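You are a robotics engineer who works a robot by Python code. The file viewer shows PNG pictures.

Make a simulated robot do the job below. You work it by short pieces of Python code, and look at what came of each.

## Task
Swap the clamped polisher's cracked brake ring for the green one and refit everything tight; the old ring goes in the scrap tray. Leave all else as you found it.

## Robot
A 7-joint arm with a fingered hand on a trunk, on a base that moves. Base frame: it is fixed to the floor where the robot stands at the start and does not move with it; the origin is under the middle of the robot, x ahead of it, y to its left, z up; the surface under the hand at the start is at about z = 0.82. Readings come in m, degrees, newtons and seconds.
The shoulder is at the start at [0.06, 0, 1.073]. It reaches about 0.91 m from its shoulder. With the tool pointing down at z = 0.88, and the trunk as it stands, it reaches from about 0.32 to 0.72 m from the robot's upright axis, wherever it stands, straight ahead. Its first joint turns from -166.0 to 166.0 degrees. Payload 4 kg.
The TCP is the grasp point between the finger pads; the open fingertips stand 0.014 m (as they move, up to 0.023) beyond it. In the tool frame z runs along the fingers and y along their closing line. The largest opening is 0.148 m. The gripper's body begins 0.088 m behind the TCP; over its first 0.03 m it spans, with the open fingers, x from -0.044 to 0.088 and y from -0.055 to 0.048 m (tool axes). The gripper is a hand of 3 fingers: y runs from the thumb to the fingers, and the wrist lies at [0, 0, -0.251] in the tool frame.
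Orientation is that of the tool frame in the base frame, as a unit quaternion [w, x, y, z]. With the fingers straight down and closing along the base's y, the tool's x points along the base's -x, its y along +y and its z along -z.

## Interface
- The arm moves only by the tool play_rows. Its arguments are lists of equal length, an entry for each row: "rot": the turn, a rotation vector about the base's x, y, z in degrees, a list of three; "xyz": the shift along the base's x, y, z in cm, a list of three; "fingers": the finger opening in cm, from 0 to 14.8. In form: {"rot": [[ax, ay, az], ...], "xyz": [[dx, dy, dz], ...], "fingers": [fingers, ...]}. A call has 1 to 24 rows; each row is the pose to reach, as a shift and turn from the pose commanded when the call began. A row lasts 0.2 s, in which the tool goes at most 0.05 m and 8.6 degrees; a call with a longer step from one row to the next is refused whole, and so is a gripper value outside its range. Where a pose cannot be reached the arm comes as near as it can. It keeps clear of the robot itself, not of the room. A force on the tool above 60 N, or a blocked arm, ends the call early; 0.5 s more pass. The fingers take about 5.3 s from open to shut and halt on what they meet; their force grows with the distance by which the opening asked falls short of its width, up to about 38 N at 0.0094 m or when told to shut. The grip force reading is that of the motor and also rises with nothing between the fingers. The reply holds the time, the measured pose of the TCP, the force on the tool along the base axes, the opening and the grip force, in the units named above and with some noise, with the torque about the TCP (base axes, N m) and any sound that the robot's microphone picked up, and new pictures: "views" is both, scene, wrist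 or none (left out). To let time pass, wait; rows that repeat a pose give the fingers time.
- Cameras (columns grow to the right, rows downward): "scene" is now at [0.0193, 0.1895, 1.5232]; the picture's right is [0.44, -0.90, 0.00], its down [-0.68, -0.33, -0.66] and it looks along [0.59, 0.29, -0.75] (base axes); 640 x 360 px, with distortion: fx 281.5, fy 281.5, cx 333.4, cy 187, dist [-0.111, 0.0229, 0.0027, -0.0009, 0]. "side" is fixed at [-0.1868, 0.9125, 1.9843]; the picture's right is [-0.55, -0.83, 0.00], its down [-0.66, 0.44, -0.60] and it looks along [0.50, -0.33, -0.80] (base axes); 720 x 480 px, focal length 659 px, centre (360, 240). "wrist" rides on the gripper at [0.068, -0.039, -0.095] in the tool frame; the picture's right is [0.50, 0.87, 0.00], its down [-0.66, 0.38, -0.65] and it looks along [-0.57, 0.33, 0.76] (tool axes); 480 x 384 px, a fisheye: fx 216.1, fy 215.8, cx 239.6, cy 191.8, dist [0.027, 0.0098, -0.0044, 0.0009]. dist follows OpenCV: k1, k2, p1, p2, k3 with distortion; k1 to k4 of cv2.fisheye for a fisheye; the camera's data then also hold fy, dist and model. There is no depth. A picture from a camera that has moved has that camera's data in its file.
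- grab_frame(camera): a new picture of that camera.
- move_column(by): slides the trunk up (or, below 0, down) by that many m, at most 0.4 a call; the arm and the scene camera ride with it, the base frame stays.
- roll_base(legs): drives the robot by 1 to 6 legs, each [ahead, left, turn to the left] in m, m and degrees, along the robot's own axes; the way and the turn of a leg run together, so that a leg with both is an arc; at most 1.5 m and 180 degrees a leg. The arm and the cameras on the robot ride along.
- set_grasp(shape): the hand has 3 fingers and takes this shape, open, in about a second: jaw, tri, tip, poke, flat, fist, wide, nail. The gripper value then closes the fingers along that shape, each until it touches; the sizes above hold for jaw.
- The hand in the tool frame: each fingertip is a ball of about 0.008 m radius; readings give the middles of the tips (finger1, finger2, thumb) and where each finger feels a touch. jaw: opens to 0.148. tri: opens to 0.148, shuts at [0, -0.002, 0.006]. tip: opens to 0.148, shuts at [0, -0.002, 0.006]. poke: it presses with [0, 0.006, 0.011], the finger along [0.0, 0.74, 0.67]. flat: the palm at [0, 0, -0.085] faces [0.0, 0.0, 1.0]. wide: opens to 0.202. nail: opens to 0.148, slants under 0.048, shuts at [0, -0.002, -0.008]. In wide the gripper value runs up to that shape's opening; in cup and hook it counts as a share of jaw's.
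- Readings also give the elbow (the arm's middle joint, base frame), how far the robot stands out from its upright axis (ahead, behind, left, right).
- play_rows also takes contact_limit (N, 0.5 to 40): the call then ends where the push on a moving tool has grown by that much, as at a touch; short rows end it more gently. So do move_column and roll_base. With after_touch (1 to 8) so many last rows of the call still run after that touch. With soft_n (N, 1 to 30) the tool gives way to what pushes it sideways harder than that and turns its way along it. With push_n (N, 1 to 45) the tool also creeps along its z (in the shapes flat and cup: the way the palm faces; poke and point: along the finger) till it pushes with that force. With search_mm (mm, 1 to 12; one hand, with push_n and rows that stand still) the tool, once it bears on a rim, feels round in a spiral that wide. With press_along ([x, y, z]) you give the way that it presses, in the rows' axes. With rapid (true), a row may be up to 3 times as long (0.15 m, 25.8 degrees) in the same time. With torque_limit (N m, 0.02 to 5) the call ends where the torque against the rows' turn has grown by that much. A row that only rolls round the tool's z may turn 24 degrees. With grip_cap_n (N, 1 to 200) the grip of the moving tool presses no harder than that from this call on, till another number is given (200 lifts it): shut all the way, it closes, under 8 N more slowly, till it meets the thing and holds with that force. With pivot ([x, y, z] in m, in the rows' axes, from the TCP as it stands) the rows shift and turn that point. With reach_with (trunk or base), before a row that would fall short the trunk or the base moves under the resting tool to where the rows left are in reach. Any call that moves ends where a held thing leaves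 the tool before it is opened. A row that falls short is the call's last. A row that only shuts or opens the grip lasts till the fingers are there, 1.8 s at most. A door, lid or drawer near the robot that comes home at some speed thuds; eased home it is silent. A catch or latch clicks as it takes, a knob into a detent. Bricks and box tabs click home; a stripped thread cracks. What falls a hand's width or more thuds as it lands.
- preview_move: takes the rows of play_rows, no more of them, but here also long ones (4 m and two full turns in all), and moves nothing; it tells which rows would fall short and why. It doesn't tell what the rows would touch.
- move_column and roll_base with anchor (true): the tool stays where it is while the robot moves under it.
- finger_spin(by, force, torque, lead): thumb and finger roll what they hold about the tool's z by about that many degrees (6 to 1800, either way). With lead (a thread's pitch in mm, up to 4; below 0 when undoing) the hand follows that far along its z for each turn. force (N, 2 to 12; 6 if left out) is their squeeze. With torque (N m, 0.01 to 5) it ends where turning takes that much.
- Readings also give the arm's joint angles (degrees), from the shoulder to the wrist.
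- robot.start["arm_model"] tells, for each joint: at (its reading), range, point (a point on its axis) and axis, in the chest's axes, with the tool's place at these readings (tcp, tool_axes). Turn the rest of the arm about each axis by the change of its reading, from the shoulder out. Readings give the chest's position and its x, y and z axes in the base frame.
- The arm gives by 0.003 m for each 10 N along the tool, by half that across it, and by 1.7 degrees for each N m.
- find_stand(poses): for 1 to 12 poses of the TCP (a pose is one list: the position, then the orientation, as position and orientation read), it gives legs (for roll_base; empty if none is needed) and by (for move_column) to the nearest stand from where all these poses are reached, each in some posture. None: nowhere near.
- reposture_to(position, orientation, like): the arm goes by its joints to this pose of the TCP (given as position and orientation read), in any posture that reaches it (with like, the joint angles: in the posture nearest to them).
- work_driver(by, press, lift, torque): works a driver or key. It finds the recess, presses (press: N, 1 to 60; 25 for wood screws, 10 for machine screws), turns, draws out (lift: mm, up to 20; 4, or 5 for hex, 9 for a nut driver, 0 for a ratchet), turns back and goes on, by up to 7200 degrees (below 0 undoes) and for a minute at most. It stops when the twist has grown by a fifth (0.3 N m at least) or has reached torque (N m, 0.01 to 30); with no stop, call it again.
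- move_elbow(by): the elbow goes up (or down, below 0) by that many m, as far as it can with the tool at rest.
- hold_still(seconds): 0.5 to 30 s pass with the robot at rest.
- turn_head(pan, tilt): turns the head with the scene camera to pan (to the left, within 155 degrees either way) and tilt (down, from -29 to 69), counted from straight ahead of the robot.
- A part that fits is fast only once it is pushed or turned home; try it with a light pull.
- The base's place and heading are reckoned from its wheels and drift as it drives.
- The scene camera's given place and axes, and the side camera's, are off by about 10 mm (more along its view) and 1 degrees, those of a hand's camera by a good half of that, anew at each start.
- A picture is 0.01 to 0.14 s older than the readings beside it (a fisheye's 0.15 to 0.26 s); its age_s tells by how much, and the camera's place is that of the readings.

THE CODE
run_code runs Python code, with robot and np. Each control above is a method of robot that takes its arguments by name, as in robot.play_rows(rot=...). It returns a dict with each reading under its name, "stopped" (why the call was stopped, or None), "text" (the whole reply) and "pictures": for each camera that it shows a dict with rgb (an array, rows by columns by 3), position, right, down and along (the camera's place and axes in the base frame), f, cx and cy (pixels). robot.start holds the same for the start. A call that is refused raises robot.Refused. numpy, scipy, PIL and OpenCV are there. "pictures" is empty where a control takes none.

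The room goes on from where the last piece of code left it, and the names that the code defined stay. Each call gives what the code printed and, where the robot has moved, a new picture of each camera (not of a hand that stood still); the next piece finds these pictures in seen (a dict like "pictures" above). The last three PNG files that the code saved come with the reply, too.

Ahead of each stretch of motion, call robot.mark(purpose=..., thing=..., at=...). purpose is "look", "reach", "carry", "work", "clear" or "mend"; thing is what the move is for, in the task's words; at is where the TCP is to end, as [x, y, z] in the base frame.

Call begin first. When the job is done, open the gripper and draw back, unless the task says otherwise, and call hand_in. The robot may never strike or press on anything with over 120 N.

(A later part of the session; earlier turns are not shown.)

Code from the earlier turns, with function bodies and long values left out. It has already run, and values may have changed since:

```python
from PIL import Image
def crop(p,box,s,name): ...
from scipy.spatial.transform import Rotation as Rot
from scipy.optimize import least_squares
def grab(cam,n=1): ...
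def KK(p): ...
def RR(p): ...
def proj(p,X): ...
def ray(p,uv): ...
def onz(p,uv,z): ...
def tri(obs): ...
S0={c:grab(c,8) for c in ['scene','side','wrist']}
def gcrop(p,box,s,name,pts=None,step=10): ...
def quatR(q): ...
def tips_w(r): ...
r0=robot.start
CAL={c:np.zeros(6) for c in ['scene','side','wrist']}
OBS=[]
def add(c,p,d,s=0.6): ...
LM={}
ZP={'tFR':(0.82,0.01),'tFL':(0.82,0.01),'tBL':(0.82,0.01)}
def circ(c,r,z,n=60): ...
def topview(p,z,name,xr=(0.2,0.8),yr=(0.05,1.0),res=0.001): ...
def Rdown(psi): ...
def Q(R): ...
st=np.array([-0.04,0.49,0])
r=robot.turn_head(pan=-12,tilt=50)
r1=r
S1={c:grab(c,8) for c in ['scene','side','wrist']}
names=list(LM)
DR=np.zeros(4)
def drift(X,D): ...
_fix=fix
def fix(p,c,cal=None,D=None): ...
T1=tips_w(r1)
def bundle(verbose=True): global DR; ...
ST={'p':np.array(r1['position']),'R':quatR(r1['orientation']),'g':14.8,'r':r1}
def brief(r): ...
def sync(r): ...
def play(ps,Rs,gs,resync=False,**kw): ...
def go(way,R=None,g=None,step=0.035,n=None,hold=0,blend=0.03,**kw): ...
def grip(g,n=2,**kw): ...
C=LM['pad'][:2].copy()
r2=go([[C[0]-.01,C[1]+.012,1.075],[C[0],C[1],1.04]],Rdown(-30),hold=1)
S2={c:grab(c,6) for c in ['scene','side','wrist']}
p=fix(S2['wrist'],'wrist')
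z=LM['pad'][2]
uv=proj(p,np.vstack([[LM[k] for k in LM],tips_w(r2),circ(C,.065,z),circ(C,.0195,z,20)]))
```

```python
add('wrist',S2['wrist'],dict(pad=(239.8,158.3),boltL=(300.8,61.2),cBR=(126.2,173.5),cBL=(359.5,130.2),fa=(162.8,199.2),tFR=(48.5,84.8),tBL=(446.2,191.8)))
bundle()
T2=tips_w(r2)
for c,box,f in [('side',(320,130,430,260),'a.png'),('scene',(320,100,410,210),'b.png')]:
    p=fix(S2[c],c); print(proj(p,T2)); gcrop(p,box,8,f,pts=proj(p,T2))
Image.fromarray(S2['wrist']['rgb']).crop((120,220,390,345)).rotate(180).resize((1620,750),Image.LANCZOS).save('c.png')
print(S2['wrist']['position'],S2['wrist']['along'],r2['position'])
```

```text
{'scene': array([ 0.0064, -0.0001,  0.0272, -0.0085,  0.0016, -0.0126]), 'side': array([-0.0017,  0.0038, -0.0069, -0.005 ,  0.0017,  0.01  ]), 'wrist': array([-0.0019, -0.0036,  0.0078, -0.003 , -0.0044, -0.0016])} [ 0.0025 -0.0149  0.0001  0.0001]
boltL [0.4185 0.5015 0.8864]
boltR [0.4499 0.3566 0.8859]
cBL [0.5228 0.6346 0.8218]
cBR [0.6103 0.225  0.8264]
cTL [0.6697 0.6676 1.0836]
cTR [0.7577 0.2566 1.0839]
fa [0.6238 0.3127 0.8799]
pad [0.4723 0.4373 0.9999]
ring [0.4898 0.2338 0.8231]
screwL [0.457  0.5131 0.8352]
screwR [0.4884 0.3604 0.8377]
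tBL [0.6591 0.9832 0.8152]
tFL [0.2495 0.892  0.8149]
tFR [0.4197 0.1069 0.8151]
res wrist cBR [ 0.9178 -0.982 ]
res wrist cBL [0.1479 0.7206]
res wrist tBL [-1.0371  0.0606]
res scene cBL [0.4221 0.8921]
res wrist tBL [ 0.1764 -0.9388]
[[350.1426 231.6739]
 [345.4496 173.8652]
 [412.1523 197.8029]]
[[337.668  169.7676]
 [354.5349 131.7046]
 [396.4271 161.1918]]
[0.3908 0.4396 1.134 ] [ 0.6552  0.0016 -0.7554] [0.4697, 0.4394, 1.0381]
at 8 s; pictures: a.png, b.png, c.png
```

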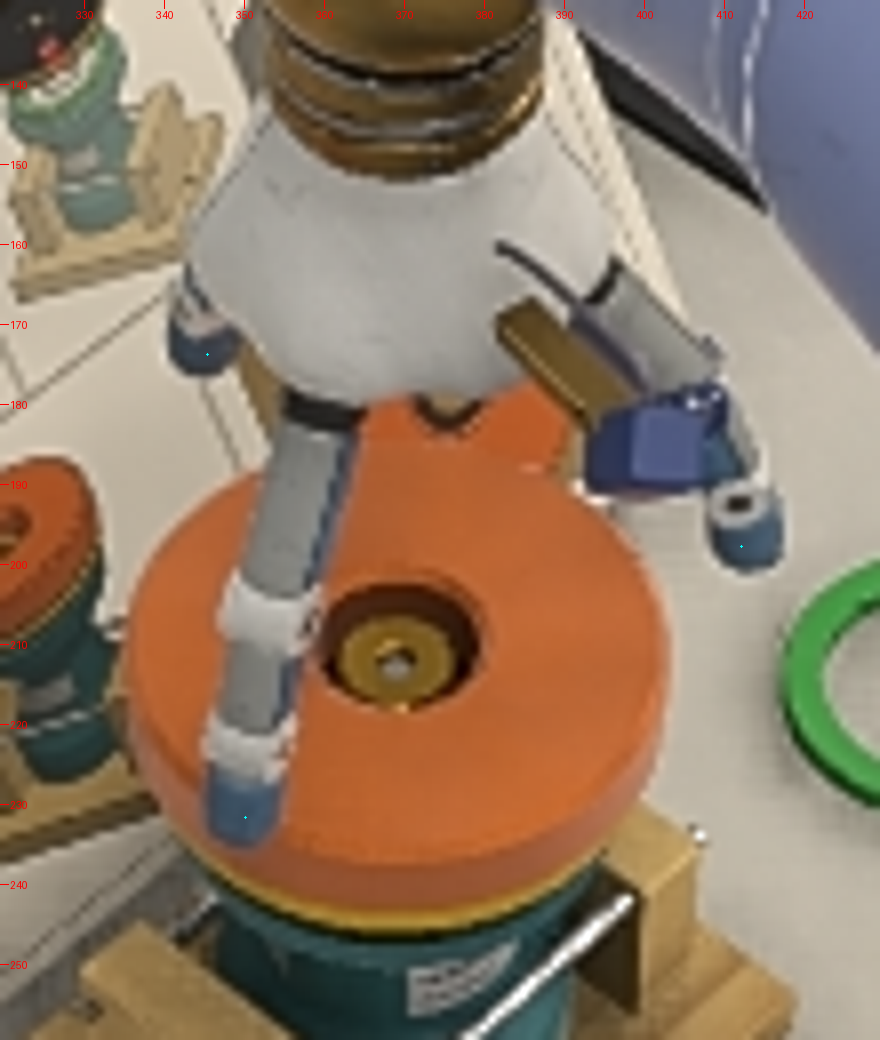

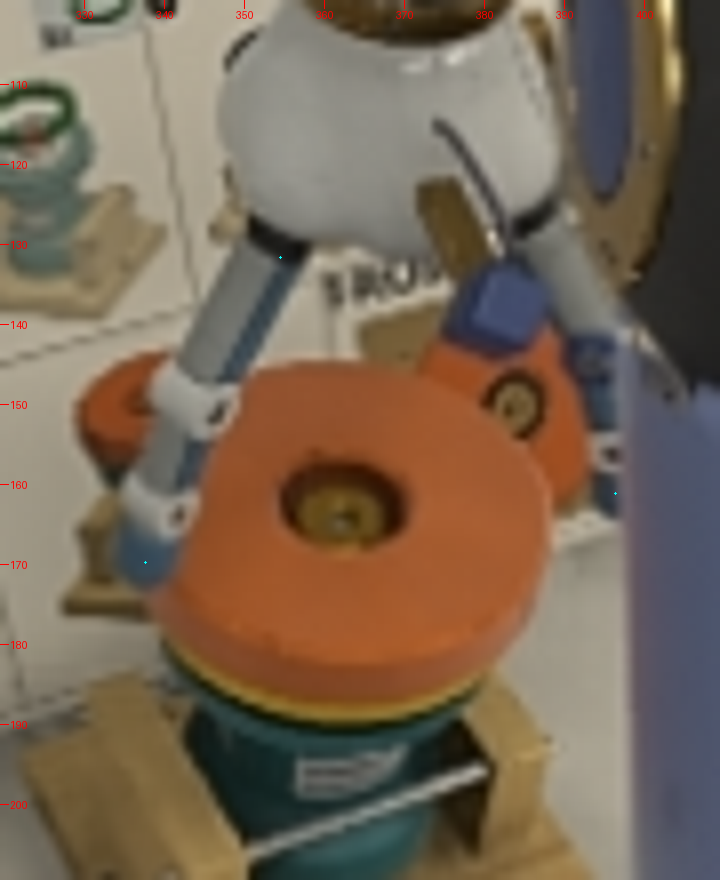

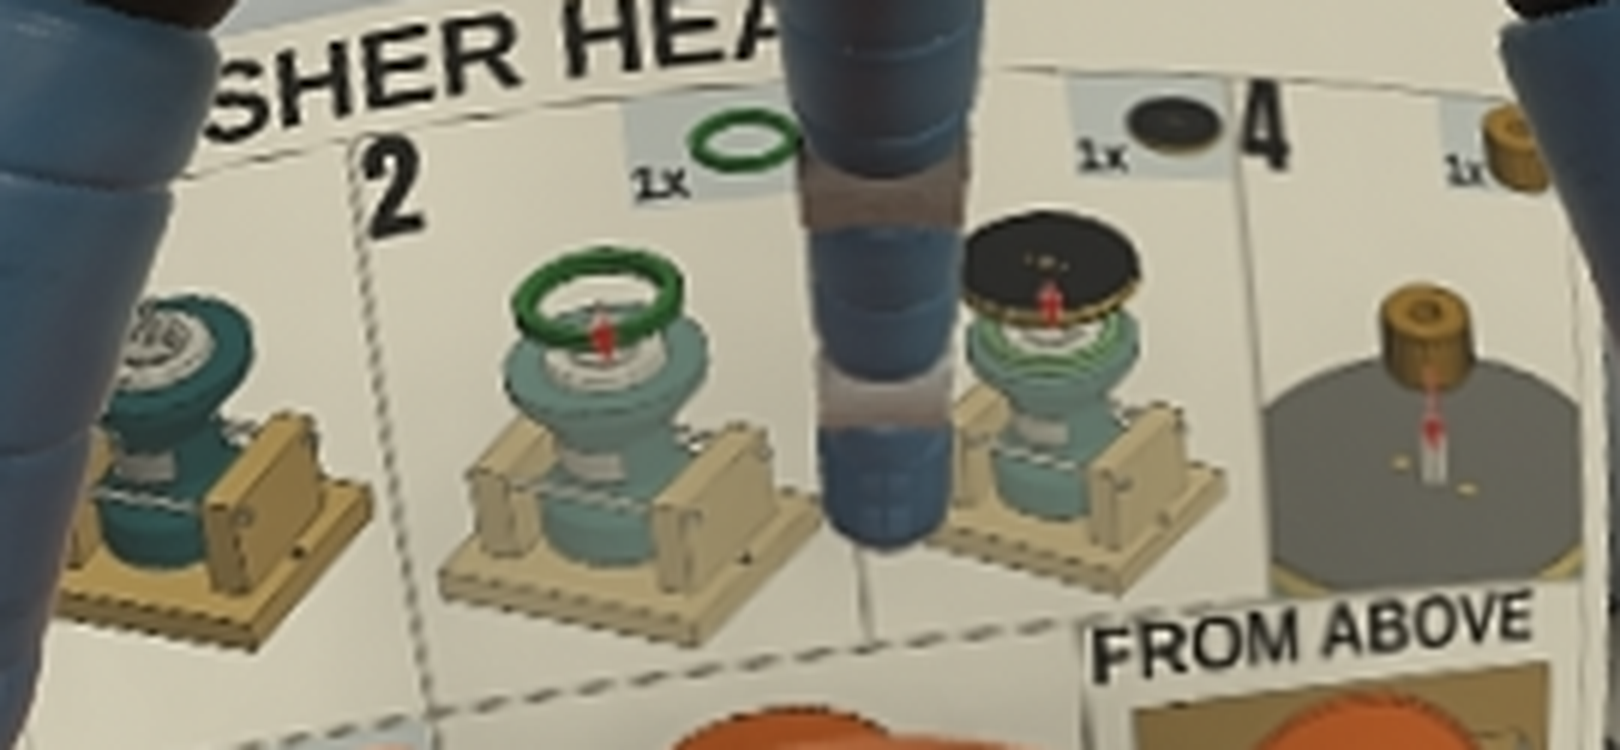

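```python
C=np.array([0.4715,0.438])
r=go([C[0],C[1],0.998],contact_limit=6,hold=1)
if not r['stopped']:
    r3=r; S3={'wrist':grab('wrist',6)}
    r=grip(11.5,3,grip_cap_n=28); print(r['text'])
```

```text
time: 10.1 | position: [0.4715, 0.4385, 0.9989] | orientation: [0.001, 0.258, 0.966, 0.0] | ft_force: [0.0, 0.3, 0.2] | torque: [0.02, 0.0, -0.02] | opening: 0.1479 | gripper_force: 0.0 | fingertips: [[0.0714, 0.0409, 0.0061], [-0.071, 0.0407, 0.0061], [0.0, -0.0817, 0.006]] | joints allow a turn about the tool's z of: [290.0, -110.0] | stopped: None
time: 11.6 | position: [0.4714, 0.4389, 0.9992] | orientation: [0.001, 0.259, 0.966, -0.001] | ft_force: [0.4, 2.2, 1.3] | mean force: [0.03, 0.7, 0.14] | torque: [-0.06, 0.02, -0.02] | opening: 0.124 | gripper_force: 28.7 | fingertips: [[0.0595, 0.0355, 0.0057], [-0.058, 0.0326, 0.0067], [-0.0002, -0.0688, 0.0074]] | touch: [[0.0562, 0.0326, 0.0055], [-0.0537, 0.0309, 0.0072], [0.0003, -0.0642, 0.004]] | joints allow a turn about the tool's z of: [290.0, -110.0] | stopped: None
time: 11.6
position: [0.4714, 0.4389, 0.9992]
orientation: [0.001, 0.259, 0.966, -0.001]
ft_force: [0.4, 2.2, 1.3]
mean force: [0.03, 0.7, 0.14]
torque: [-0.06, 0.02, -0.02]
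opening: 0.124
gripper_force: 28.7
shape: jaw
fingertips: [[0.0595, 0.0355, 0.0057], [-0.058, 0.0326, 0.0067], [-0.0002, -0.0688, 0.0074]]
touch: [[0.0562, 0.0326, 0.0055], [-0.0537, 0.0309, 0.0072], [0.0003, -0.0642, 0.004]]
joint angles: [-1.6, 20.5, -9.8, 98.8, 3.8, 60.9, -69.5]
elbow: [0.1743, 0.4862, 1.3753]
joints allow a turn about the tool's z of: [290.0, -110.0]
trunk travel left (down, up): [-0.508, 0.082]
robot x, y, heading: [-0.0347, 0.4888, -0.3]
stands out: [0.591, 0.294, 0.324, 0.296]
chest position: [-0.036, 0.4883, 1.0719]
chest axes: [[1.0, -0.0018, -0.0001], [0.0018, 1.0, -0.0003], [0.0001, 0.0003, 1.0]]
head pan, tilt: [-11.9, 50.1]
at 12 s; pictures: scene, wrist, side
```

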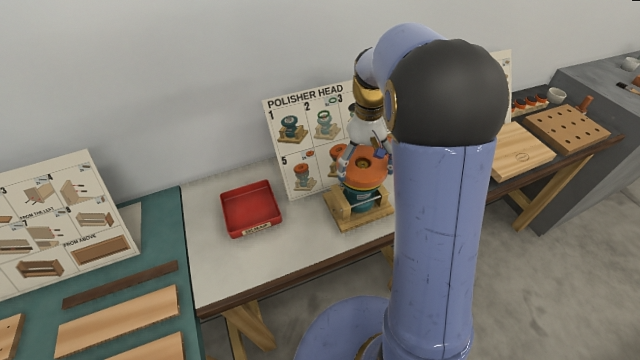

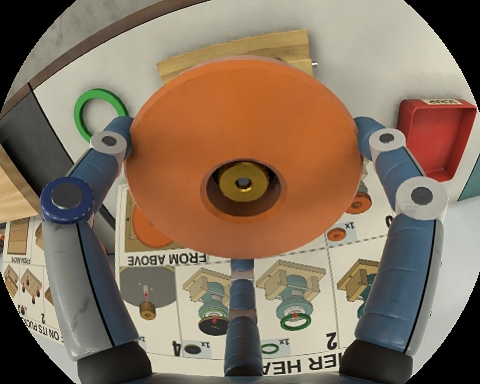

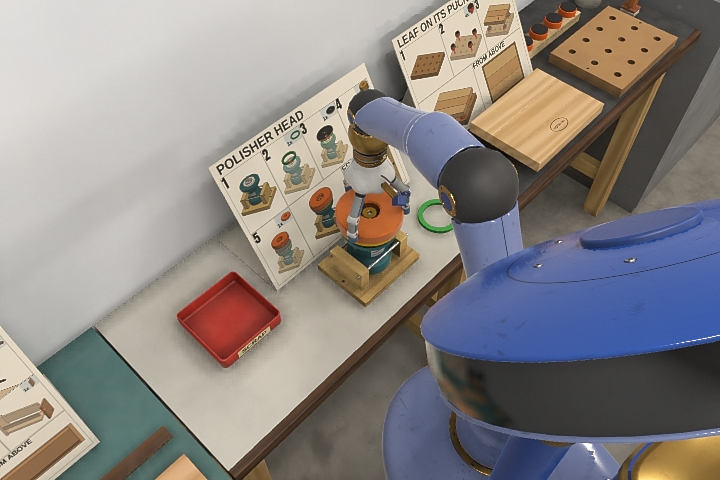

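```python
def cen(r,key='fingertips'):
    t=np.array(r[key]); A=np.c_[2*t[:,:2],np.ones(3)]; s=np.linalg.solve(A,(t[:,:2]**2).sum(1))
    rad=np.sqrt(s[2]+s[0]**2+s[1]**2); c=np.array([s[0],s[1],t[:,2].mean()])
    return np.array(r['position'])+quatR(r['orientation']).apply(c),c,rad
print(cen(r),cen(r,'touch'))
rp_grip=r; S3g={'wrist':grab('wrist',4)}
robot.mark(purpose="work",thing="polisher's foam pad",at=[C[0],C[1],1.02])
r=go([C[0],C[1],1.018],n=10,contact_limit=35,hold=0)
```

```text
(array([0.4697, 0.4392, 0.9926]), array([ 0.0016, -0.0006,  0.0066]), np.float64(0.0682264133537677)) (array([0.4696, 0.4393, 0.9936]), array([ 0.0017, -0.0005,  0.0056]), np.float64(0.06372036684046005))
time: 13.9 | position: [0.4717, 0.4377, 1.0191] | orientation: [0.0, 0.258, 0.966, 0.0] | ft_force: [-0.5, 1.0, 0.3] | torque: [-0.02, 0.0, 0.01] | opening: 0.1234 | gripper_force: 27.7 | fingertips: [[0.0595, 0.0355, 0.0057], [-0.058, 0.0326, 0.0067], [-0.0002, -0.0688, 0.0074]] | touch: [[0.0561, 0.032, 0.0064], [-0.0543, 0.0313, 0.0067], [0.0004, -0.0647, 0.0041]] | joints allow a turn about the tool's z of: [290.0, -110.0] | heard: pop | stopped: None
at 14 s; pictures: scene, wrist, side
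```

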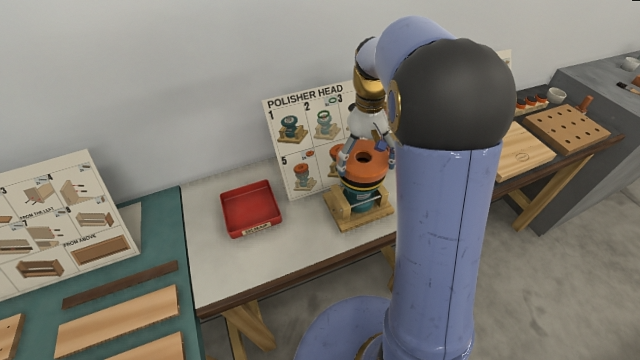

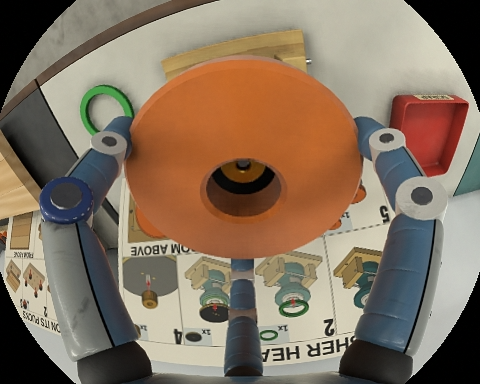

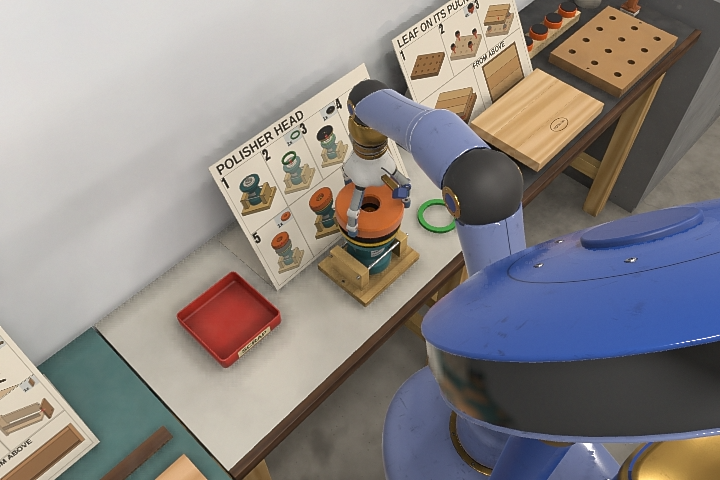

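```python
PADS=np.array([0.343,0.80])
robot.mark(purpose="carry",thing="polisher's foam pad",at=[PADS[0],PADS[1],0.84])
r=go([[C[0],C[1],1.05],[0.39,0.62,1.04],[PADS[0],PADS[1],0.94],[PADS[0],PADS[1],0.856]],Rdown(15),blend=0.05)
if not r['stopped']:
    r=go([PADS[0],PADS[1],0.83],n=12,contact_limit=3)
```

```text
time: 18.5 | position: [0.3442, 0.8017, 0.8559] | orientation: [-0.001, -0.13, 0.992, 0.001] | ft_force: [0.3, -0.5, 0.8] | torque: [0.0, 0.03, -0.05] | opening: 0.1233 | gripper_force: 27.8 | fingertips: [[0.0595, 0.0355, 0.0057], [-0.058, 0.0338, 0.0071], [-0.0002, -0.0688, 0.0074]] | touch: [[0.0559, 0.0334, 0.006], [-0.0539, 0.0324, 0.0067], [-0.0002, -0.0638, 0.0042]] | joints allow a turn about the tool's z of: [280.0, -160.0] | stopped: None
time: 20.6 | position: [0.3429, 0.8011, 0.843] | orientation: [0.001, -0.13, 0.992, 0.0] | ft_force: [-0.2, -0.1, 2.3] | torque: [-0.04, -0.11, 0.0] | opening: 0.1232 | gripper_force: 27.7 | fingertips: [[0.0595, 0.0355, 0.0057], [-0.058, 0.0338, 0.0071], [-0.0002, -0.0688, 0.0074]] | touch: [[0.0559, 0.0329, 0.0047], [-0.0546, 0.0318, 0.0071], [-0.0004, -0.0643, 0.004]] | joints allow a turn about the tool's z of: [280.0, -160.0] | stopped in row 8: the force on the tool changed by as much as was asked; the commanded pose now lies on the row's line, as far along as the tool got | stopped: stopped in row 8: the force on the tool changed by as much as was asked; the commanded pose now lies on the row's line, as far along as the tool got
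at 21 s; pictures: scene, wrist, side
```

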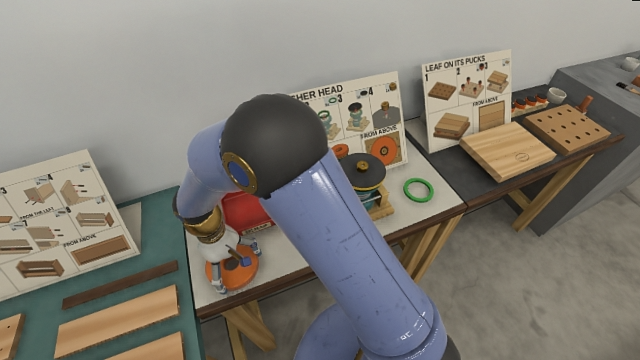

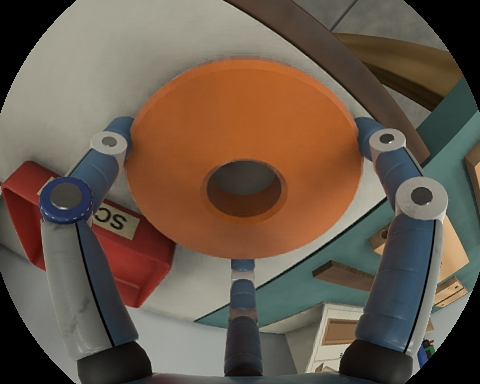

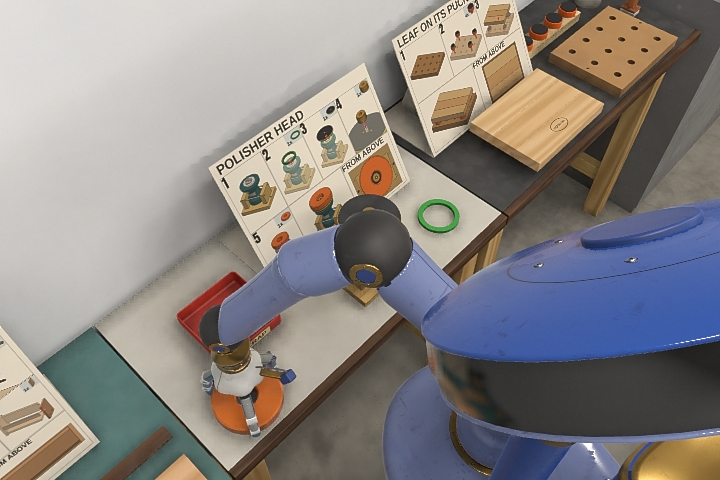

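```python
rp_down=r; PADC=cen(r)[0]; print(PADC)
robot.mark(purpose="clear",thing="polisher's foam pad",at=[PADS[0],PADS[1],0.89])
r=grip(14.8,1)
r=robot.set_grasp(shape='tip'); brief(r)
S4={'wrist':grab('wrist',4)}; r4=r
r=go([ST['p'][0],ST['p'][1],0.885],n=3)
C=np.array([0.4699,0.4392])
robot.mark(purpose="reach",thing="brass nut",at=[C[0],C[1],0.998])
r5=go([[0.35,0.78,0.97],[0.42,0.56,1.06],[C[0],C[1],1.055],[C[0],C[1],1.035]],Rdown(-30),g=5.0,blend=0.05,hold=1)
S5={c:grab(c,6) for c in ['scene','side','wrist']}
p=fix(S5['wrist'],'wrist')
X=np.vstack([tips_w(r5),circ(C,.06,.976),circ(C,.013,.996,20)])
gcrop(p,(120,30,360,270),5,'a.png',pts=proj(p,X),step=20)
p=fix(S5['side'],'side');gcrop(p,(320,150,430,260),8,'b.png',pts=proj(p,X))
```

```text
[0.3418 0.8004 0.8363]
time: 22.0 | position: [0.3429, 0.8013, 0.8427] | orientation: [0.001, -0.13, 0.992, 0.0] | ft_force: [0.1, -0.2, -0.2] | mean force: [0.12, -0.21, 0.34] | torque: [0.01, -0.02, 0.03] | opening: 0.148 | gripper_force: 0.1 | fingertips: [[0.0705, 0.0414, 0.0059], [-0.0709, 0.0412, 0.0057], [-0.0002, -0.0824, 0.0056]] | joints allow a turn about the tool's z of: [280.0, -160.0] | stopped: None
time: 22.9 | position: [0.3429, 0.8013, 0.8428] | orientation: [0.001, -0.13, 0.992, 0.0] | ft_force: [0.6, 0.2, 0.4] | torque: [0.0, -0.02, -0.02] | opening: 0.148 | gripper_force: 0.0 | fingertips: [[0.0705, 0.0414, 0.0059], [-0.0709, 0.0412, 0.0057], [-0.0002, -0.0824, 0.0056]] | stopped: None
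time: 23.9 | position: [0.3426, 0.8016, 0.8829] | orientation: [0.001, -0.13, 0.992, 0.0] | ft_force: [-0.2, 0.5, 0.1] | torque: [0.0, -0.03, 0.0] | opening: 0.148 | gripper_force: 0.0 | fingertips: [[0.0705, 0.0414, 0.0059], [-0.0709, 0.0412, 0.0057], [-0.0002, -0.0824, 0.0056]] | joints allow a turn about the tool's z of: [280.0, -160.0] | stopped: None
time: 28.2 | position: [0.4693, 0.4396, 1.0362] | orientation: [-0.002, 0.259, 0.966, 0.001] | ft_force: [0.3, -0.4, 0.1] | torque: [-0.01, -0.01, -0.03] | opening: 0.0493 | gripper_force: 0.0 | fingertips: [[0.0279, 0.0157, 0.0069], [-0.0285, 0.0158, 0.0065], [0.0, -0.0335, 0.0055]] | joints allow a turn about the tool's z of: [290.0, -110.0] | stopped: None
at 28 s; pictures: scene, wrist, side, a.png, b.png
```

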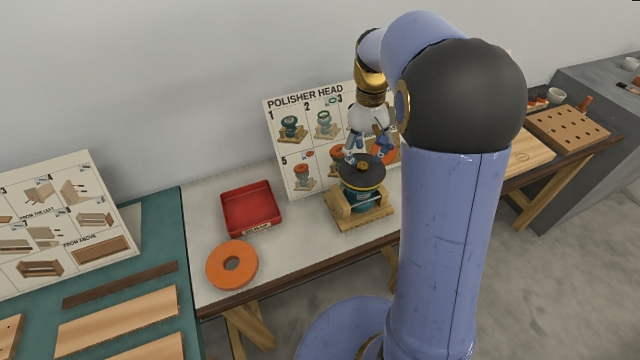

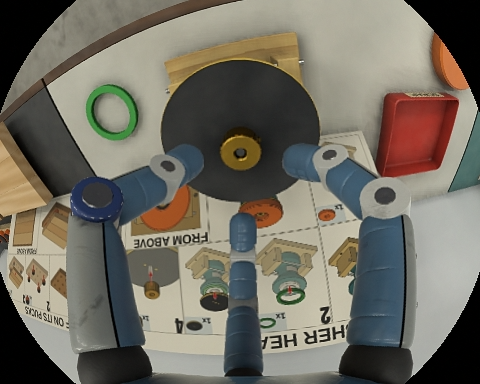

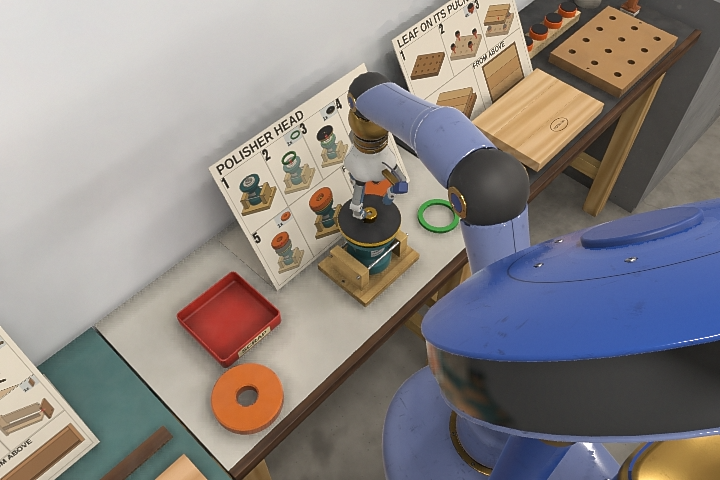

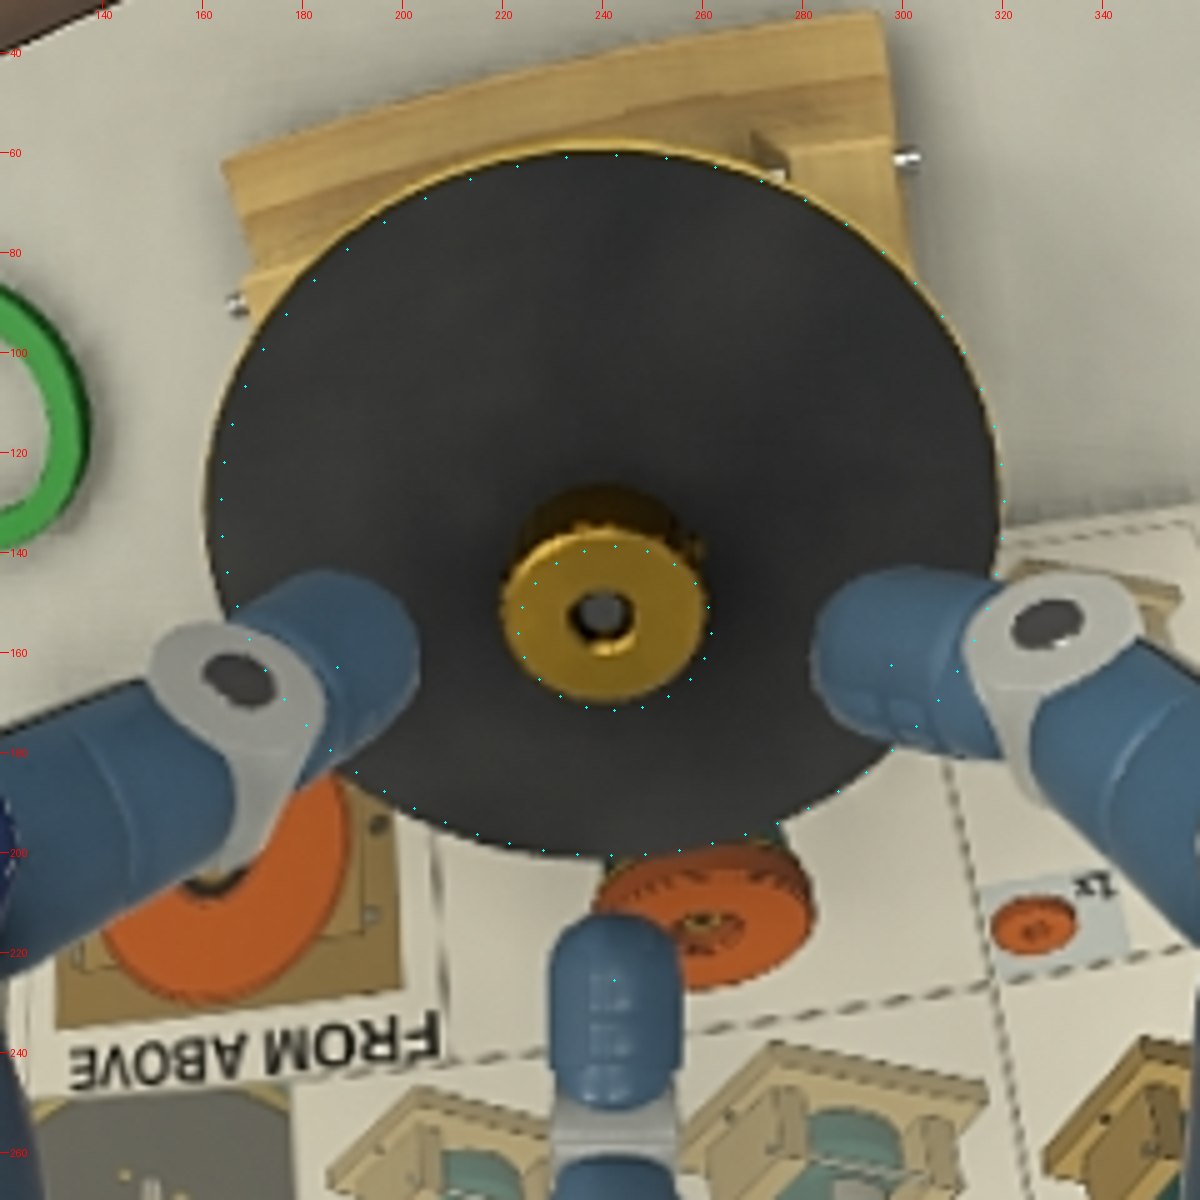

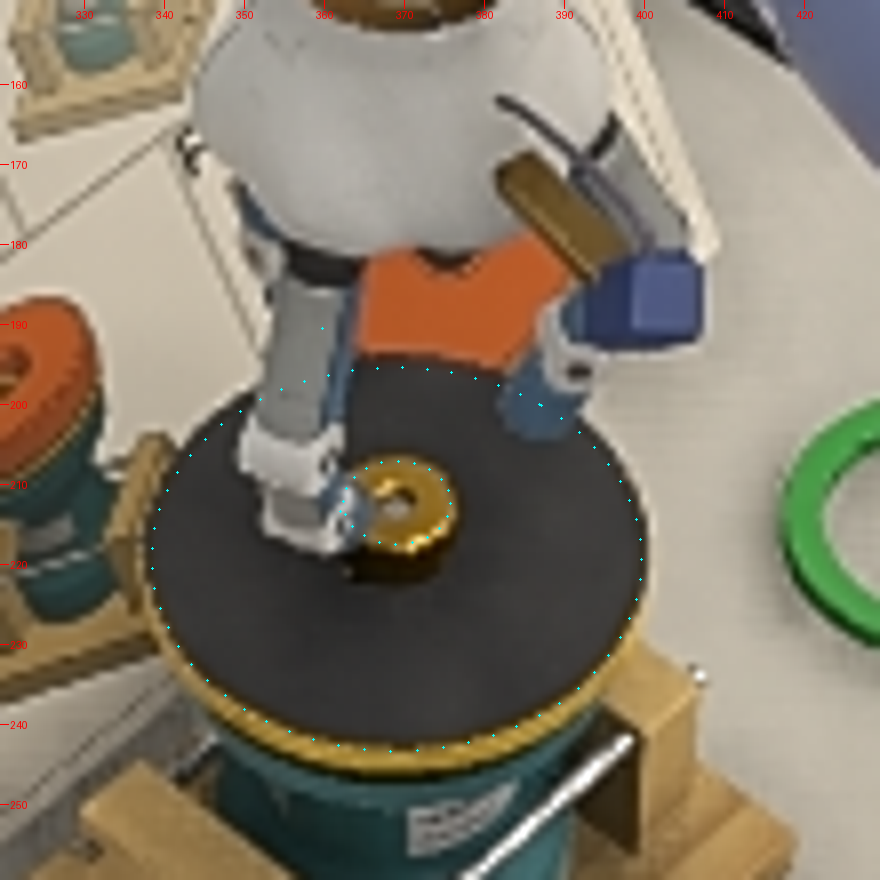

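```python
r=go([0.4701,0.4386,0.9935],g=4.0,contact_limit=4,hold=1)
S6={'wrist':grab('wrist',4)}; r6=r
if not r['stopped']:
    r=grip(2.0,2,grip_cap_n=8); print(cen(r)); 
    if 'touch' in r: print(r['touch'])
    S6g={'wrist':grab('wrist',4)}; r6g=r
    gcrop(S6g['wrist'],(160,100,330,250),7,'a.png')
```

```text
time: 30.2 | position: [0.4694, 0.4399, 0.9932] | orientation: [-0.002, 0.259, 0.966, 0.001] | ft_force: [0.7, -1.1, 0.1] | torque: [0.0, 0.01, -0.01] | opening: 0.0382 | gripper_force: 0.1 | fingertips: [[0.0237, 0.0144, 0.0064], [-0.0243, 0.0137, 0.0064], [0.0001, -0.028, 0.0066]] | joints allow a turn about the tool's z of: [290.0, -110.0] | stopped: None
time: 31.7 | position: [0.4702, 0.4395, 0.9921] | orientation: [-0.002, 0.259, 0.966, 0.001] | ft_force: [0.3, -0.8, 0.3] | mean force: [-0.24, -0.65, 0.18] | torque: [-0.01, 0.01, -0.01] | opening: 0.026 | gripper_force: 5.4 | fingertips: [[0.016, 0.0088, 0.0059], [-0.0168, 0.0095, 0.0045], [-0.0001, -0.0199, 0.0062]] | touch: [[0.0104, 0.0058, 0.0052], [-0.0118, 0.0068, 0.006], [0.0001, -0.0146, 0.0055]] | joints allow a turn about the tool's z of: [290.0, -110.0] | stopped: None
(array([0.4703, 0.4386, 0.9866]), array([-0.0006, -0.0007,  0.0055]), np.float64(0.01915945956977358))
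[[0.0104, 0.0058, 0.0052], [-0.0118, 0.0068, 0.006], [0.0001, -0.0146, 0.0055]]
at 32 s; pictures: scene, wrist, side, a.png
```

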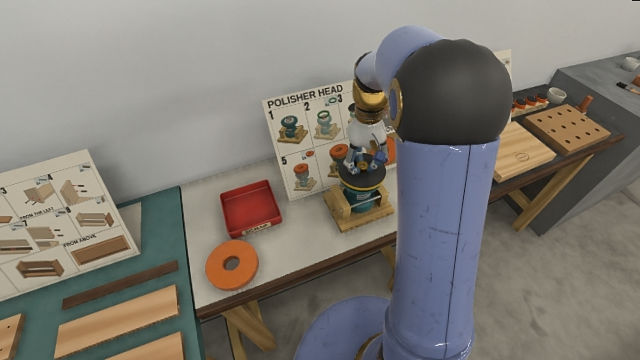

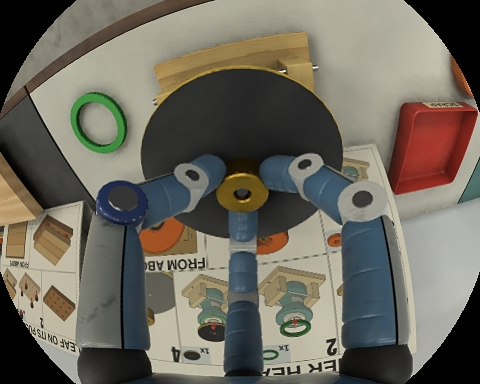

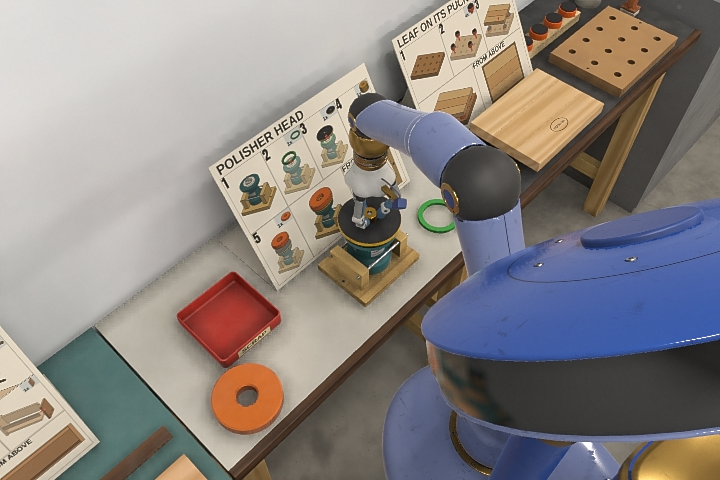

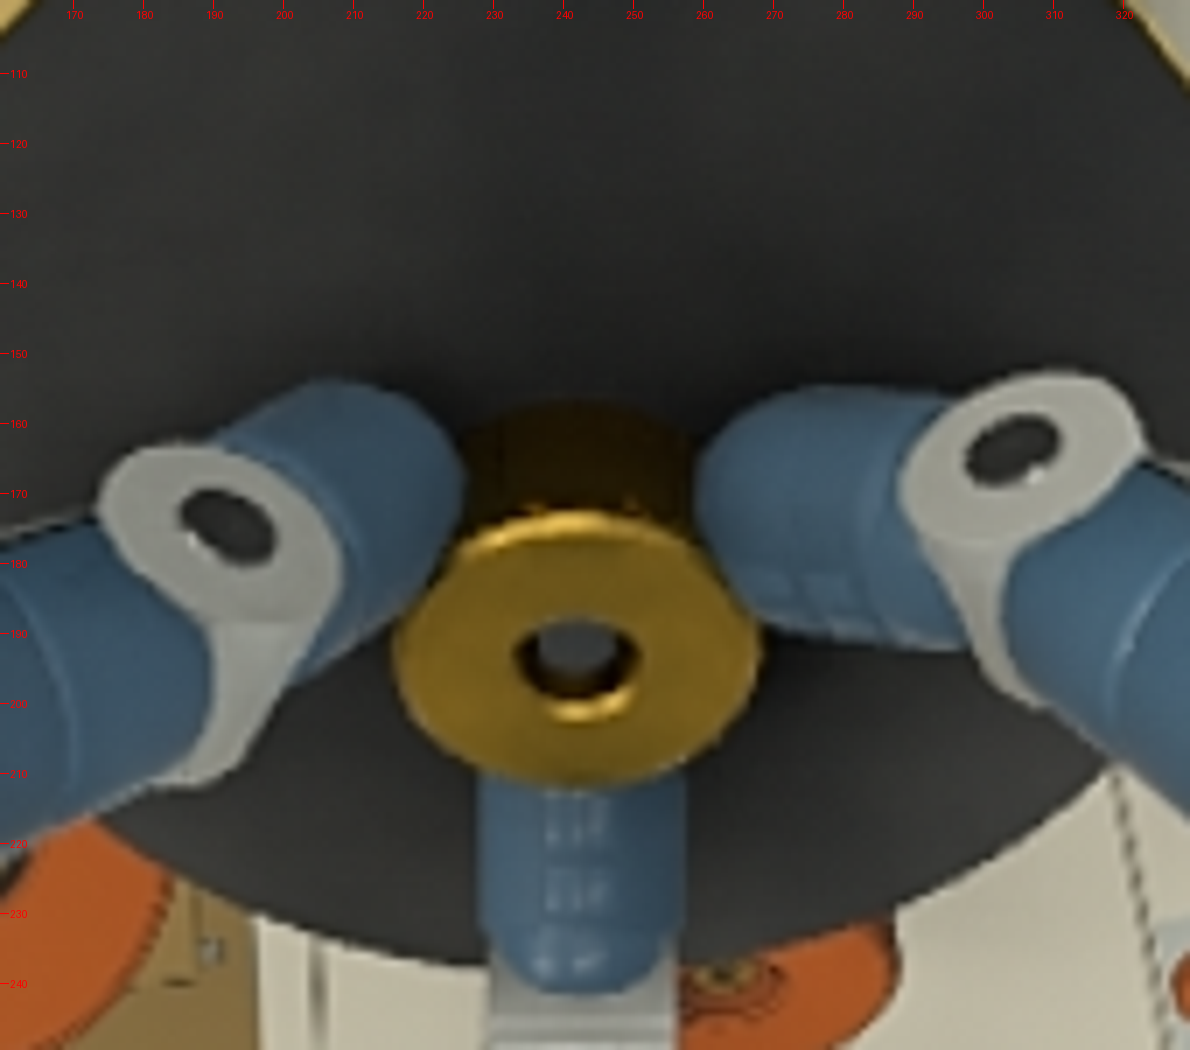

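```python
C=np.array([0.4702,0.4389])
robot.mark(purpose="work",thing="brass nut",at=[C[0],C[1],1.01])
r=robot.finger_spin(by=-720,force=10,lead=-1.0); brief(r); sync(r)
S7={'wrist':grab('wrist',4)}; r7=r
gcrop(S7['wrist'],(160,100,330,250),7,'a.png')
```

```text
time: 81.7 | position: [0.4704, 0.4394, 0.9927] | orientation: [-0.004, 0.253, 0.967, -0.002] | ft_force: [0.0, -0.5, -0.7] | mean force: [0.17, -0.31, -0.21] | torque: [-0.02, -0.04, 0.01] | opening: 0.0331 | gripper_force: 0.0 | fingertips: [[0.0216, 0.0124, 0.0064], [-0.022, 0.0134, 0.0058], [-0.0003, -0.0248, 0.0064]] | fingers rolled: -720.0 | strokes: 6 | stopped: None
at 82 s; pictures: scene, wrist, side, a.png
```

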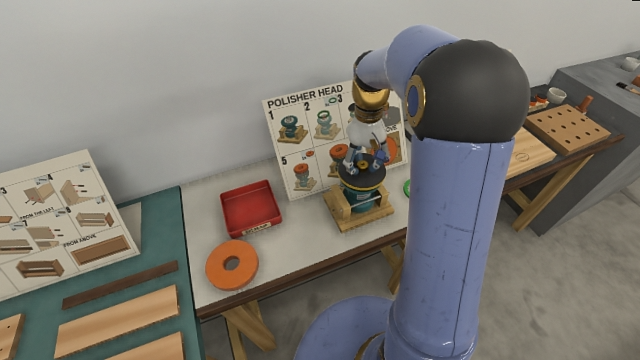

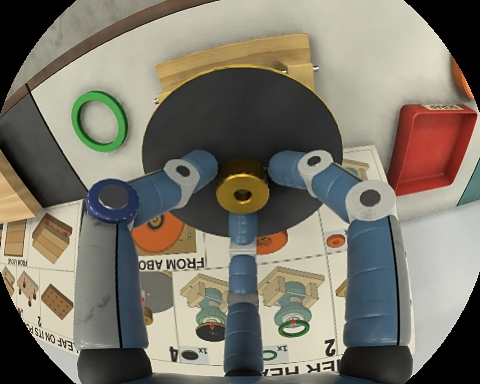

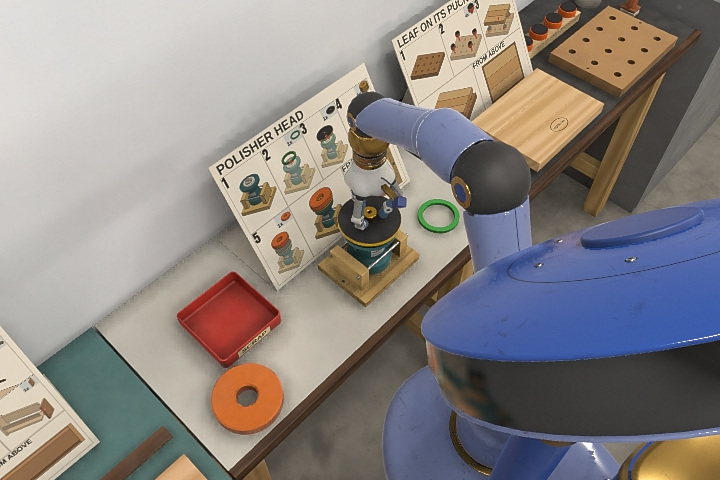

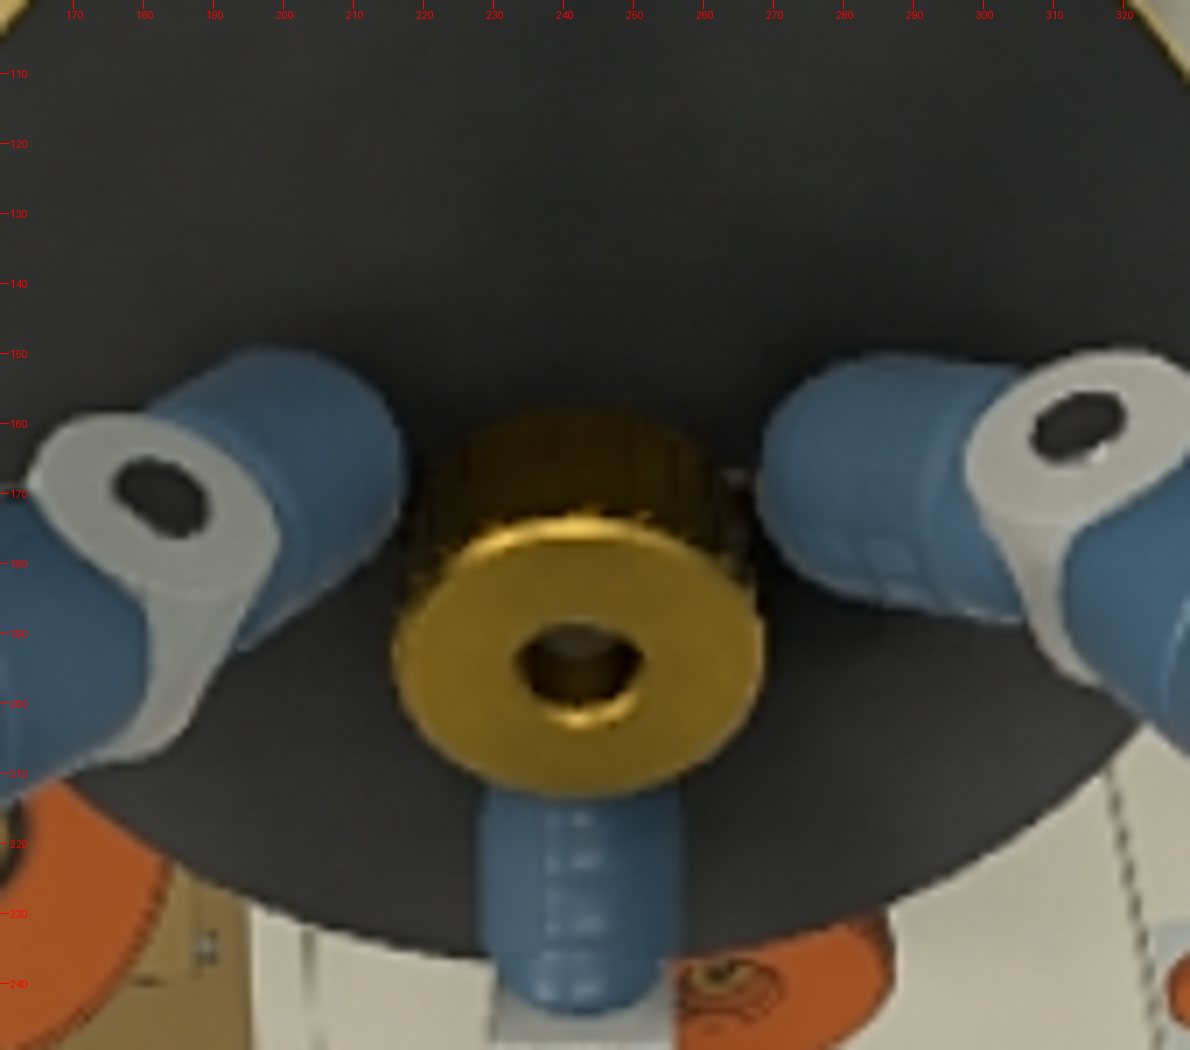

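```python
r=robot.finger_spin(by=-1800,force=8,lead=-1.25); brief(r); sync(r)
S8={'wrist':grab('wrist',4)}; r8=r
gcrop(S8['wrist'],(160,100,330,250),7,'a.png')
```

```text
time: 168.9 | position: [0.4876, 0.4389, 1.0041] | orientation: [-0.002, 0.062, 0.998, -0.003] | ft_force: [7.3, 2.5, 7.1] | mean force: [2.42, 2.85, 5.08] | torque: [0.05, 0.03, -0.1] | opening: 0.0298 | gripper_force: 0.0 | fingertips: [[0.0068, 0.0129, 0.0005], [-0.0191, 0.0108, 0.0062], [-0.0003, -0.0248, 0.0064]] | touch: [[0.01, 0.0085, 0.0061], -, -] | fingers rolled: -971.0 | strokes: 10 | stopped: it turns too hard, or the strokes slip, at about 0.38 N m | stopped: it turns too hard, or the strokes slip, at about 0.38 N m
at 169 s; pictures: scene, wrist, side, a.png
```

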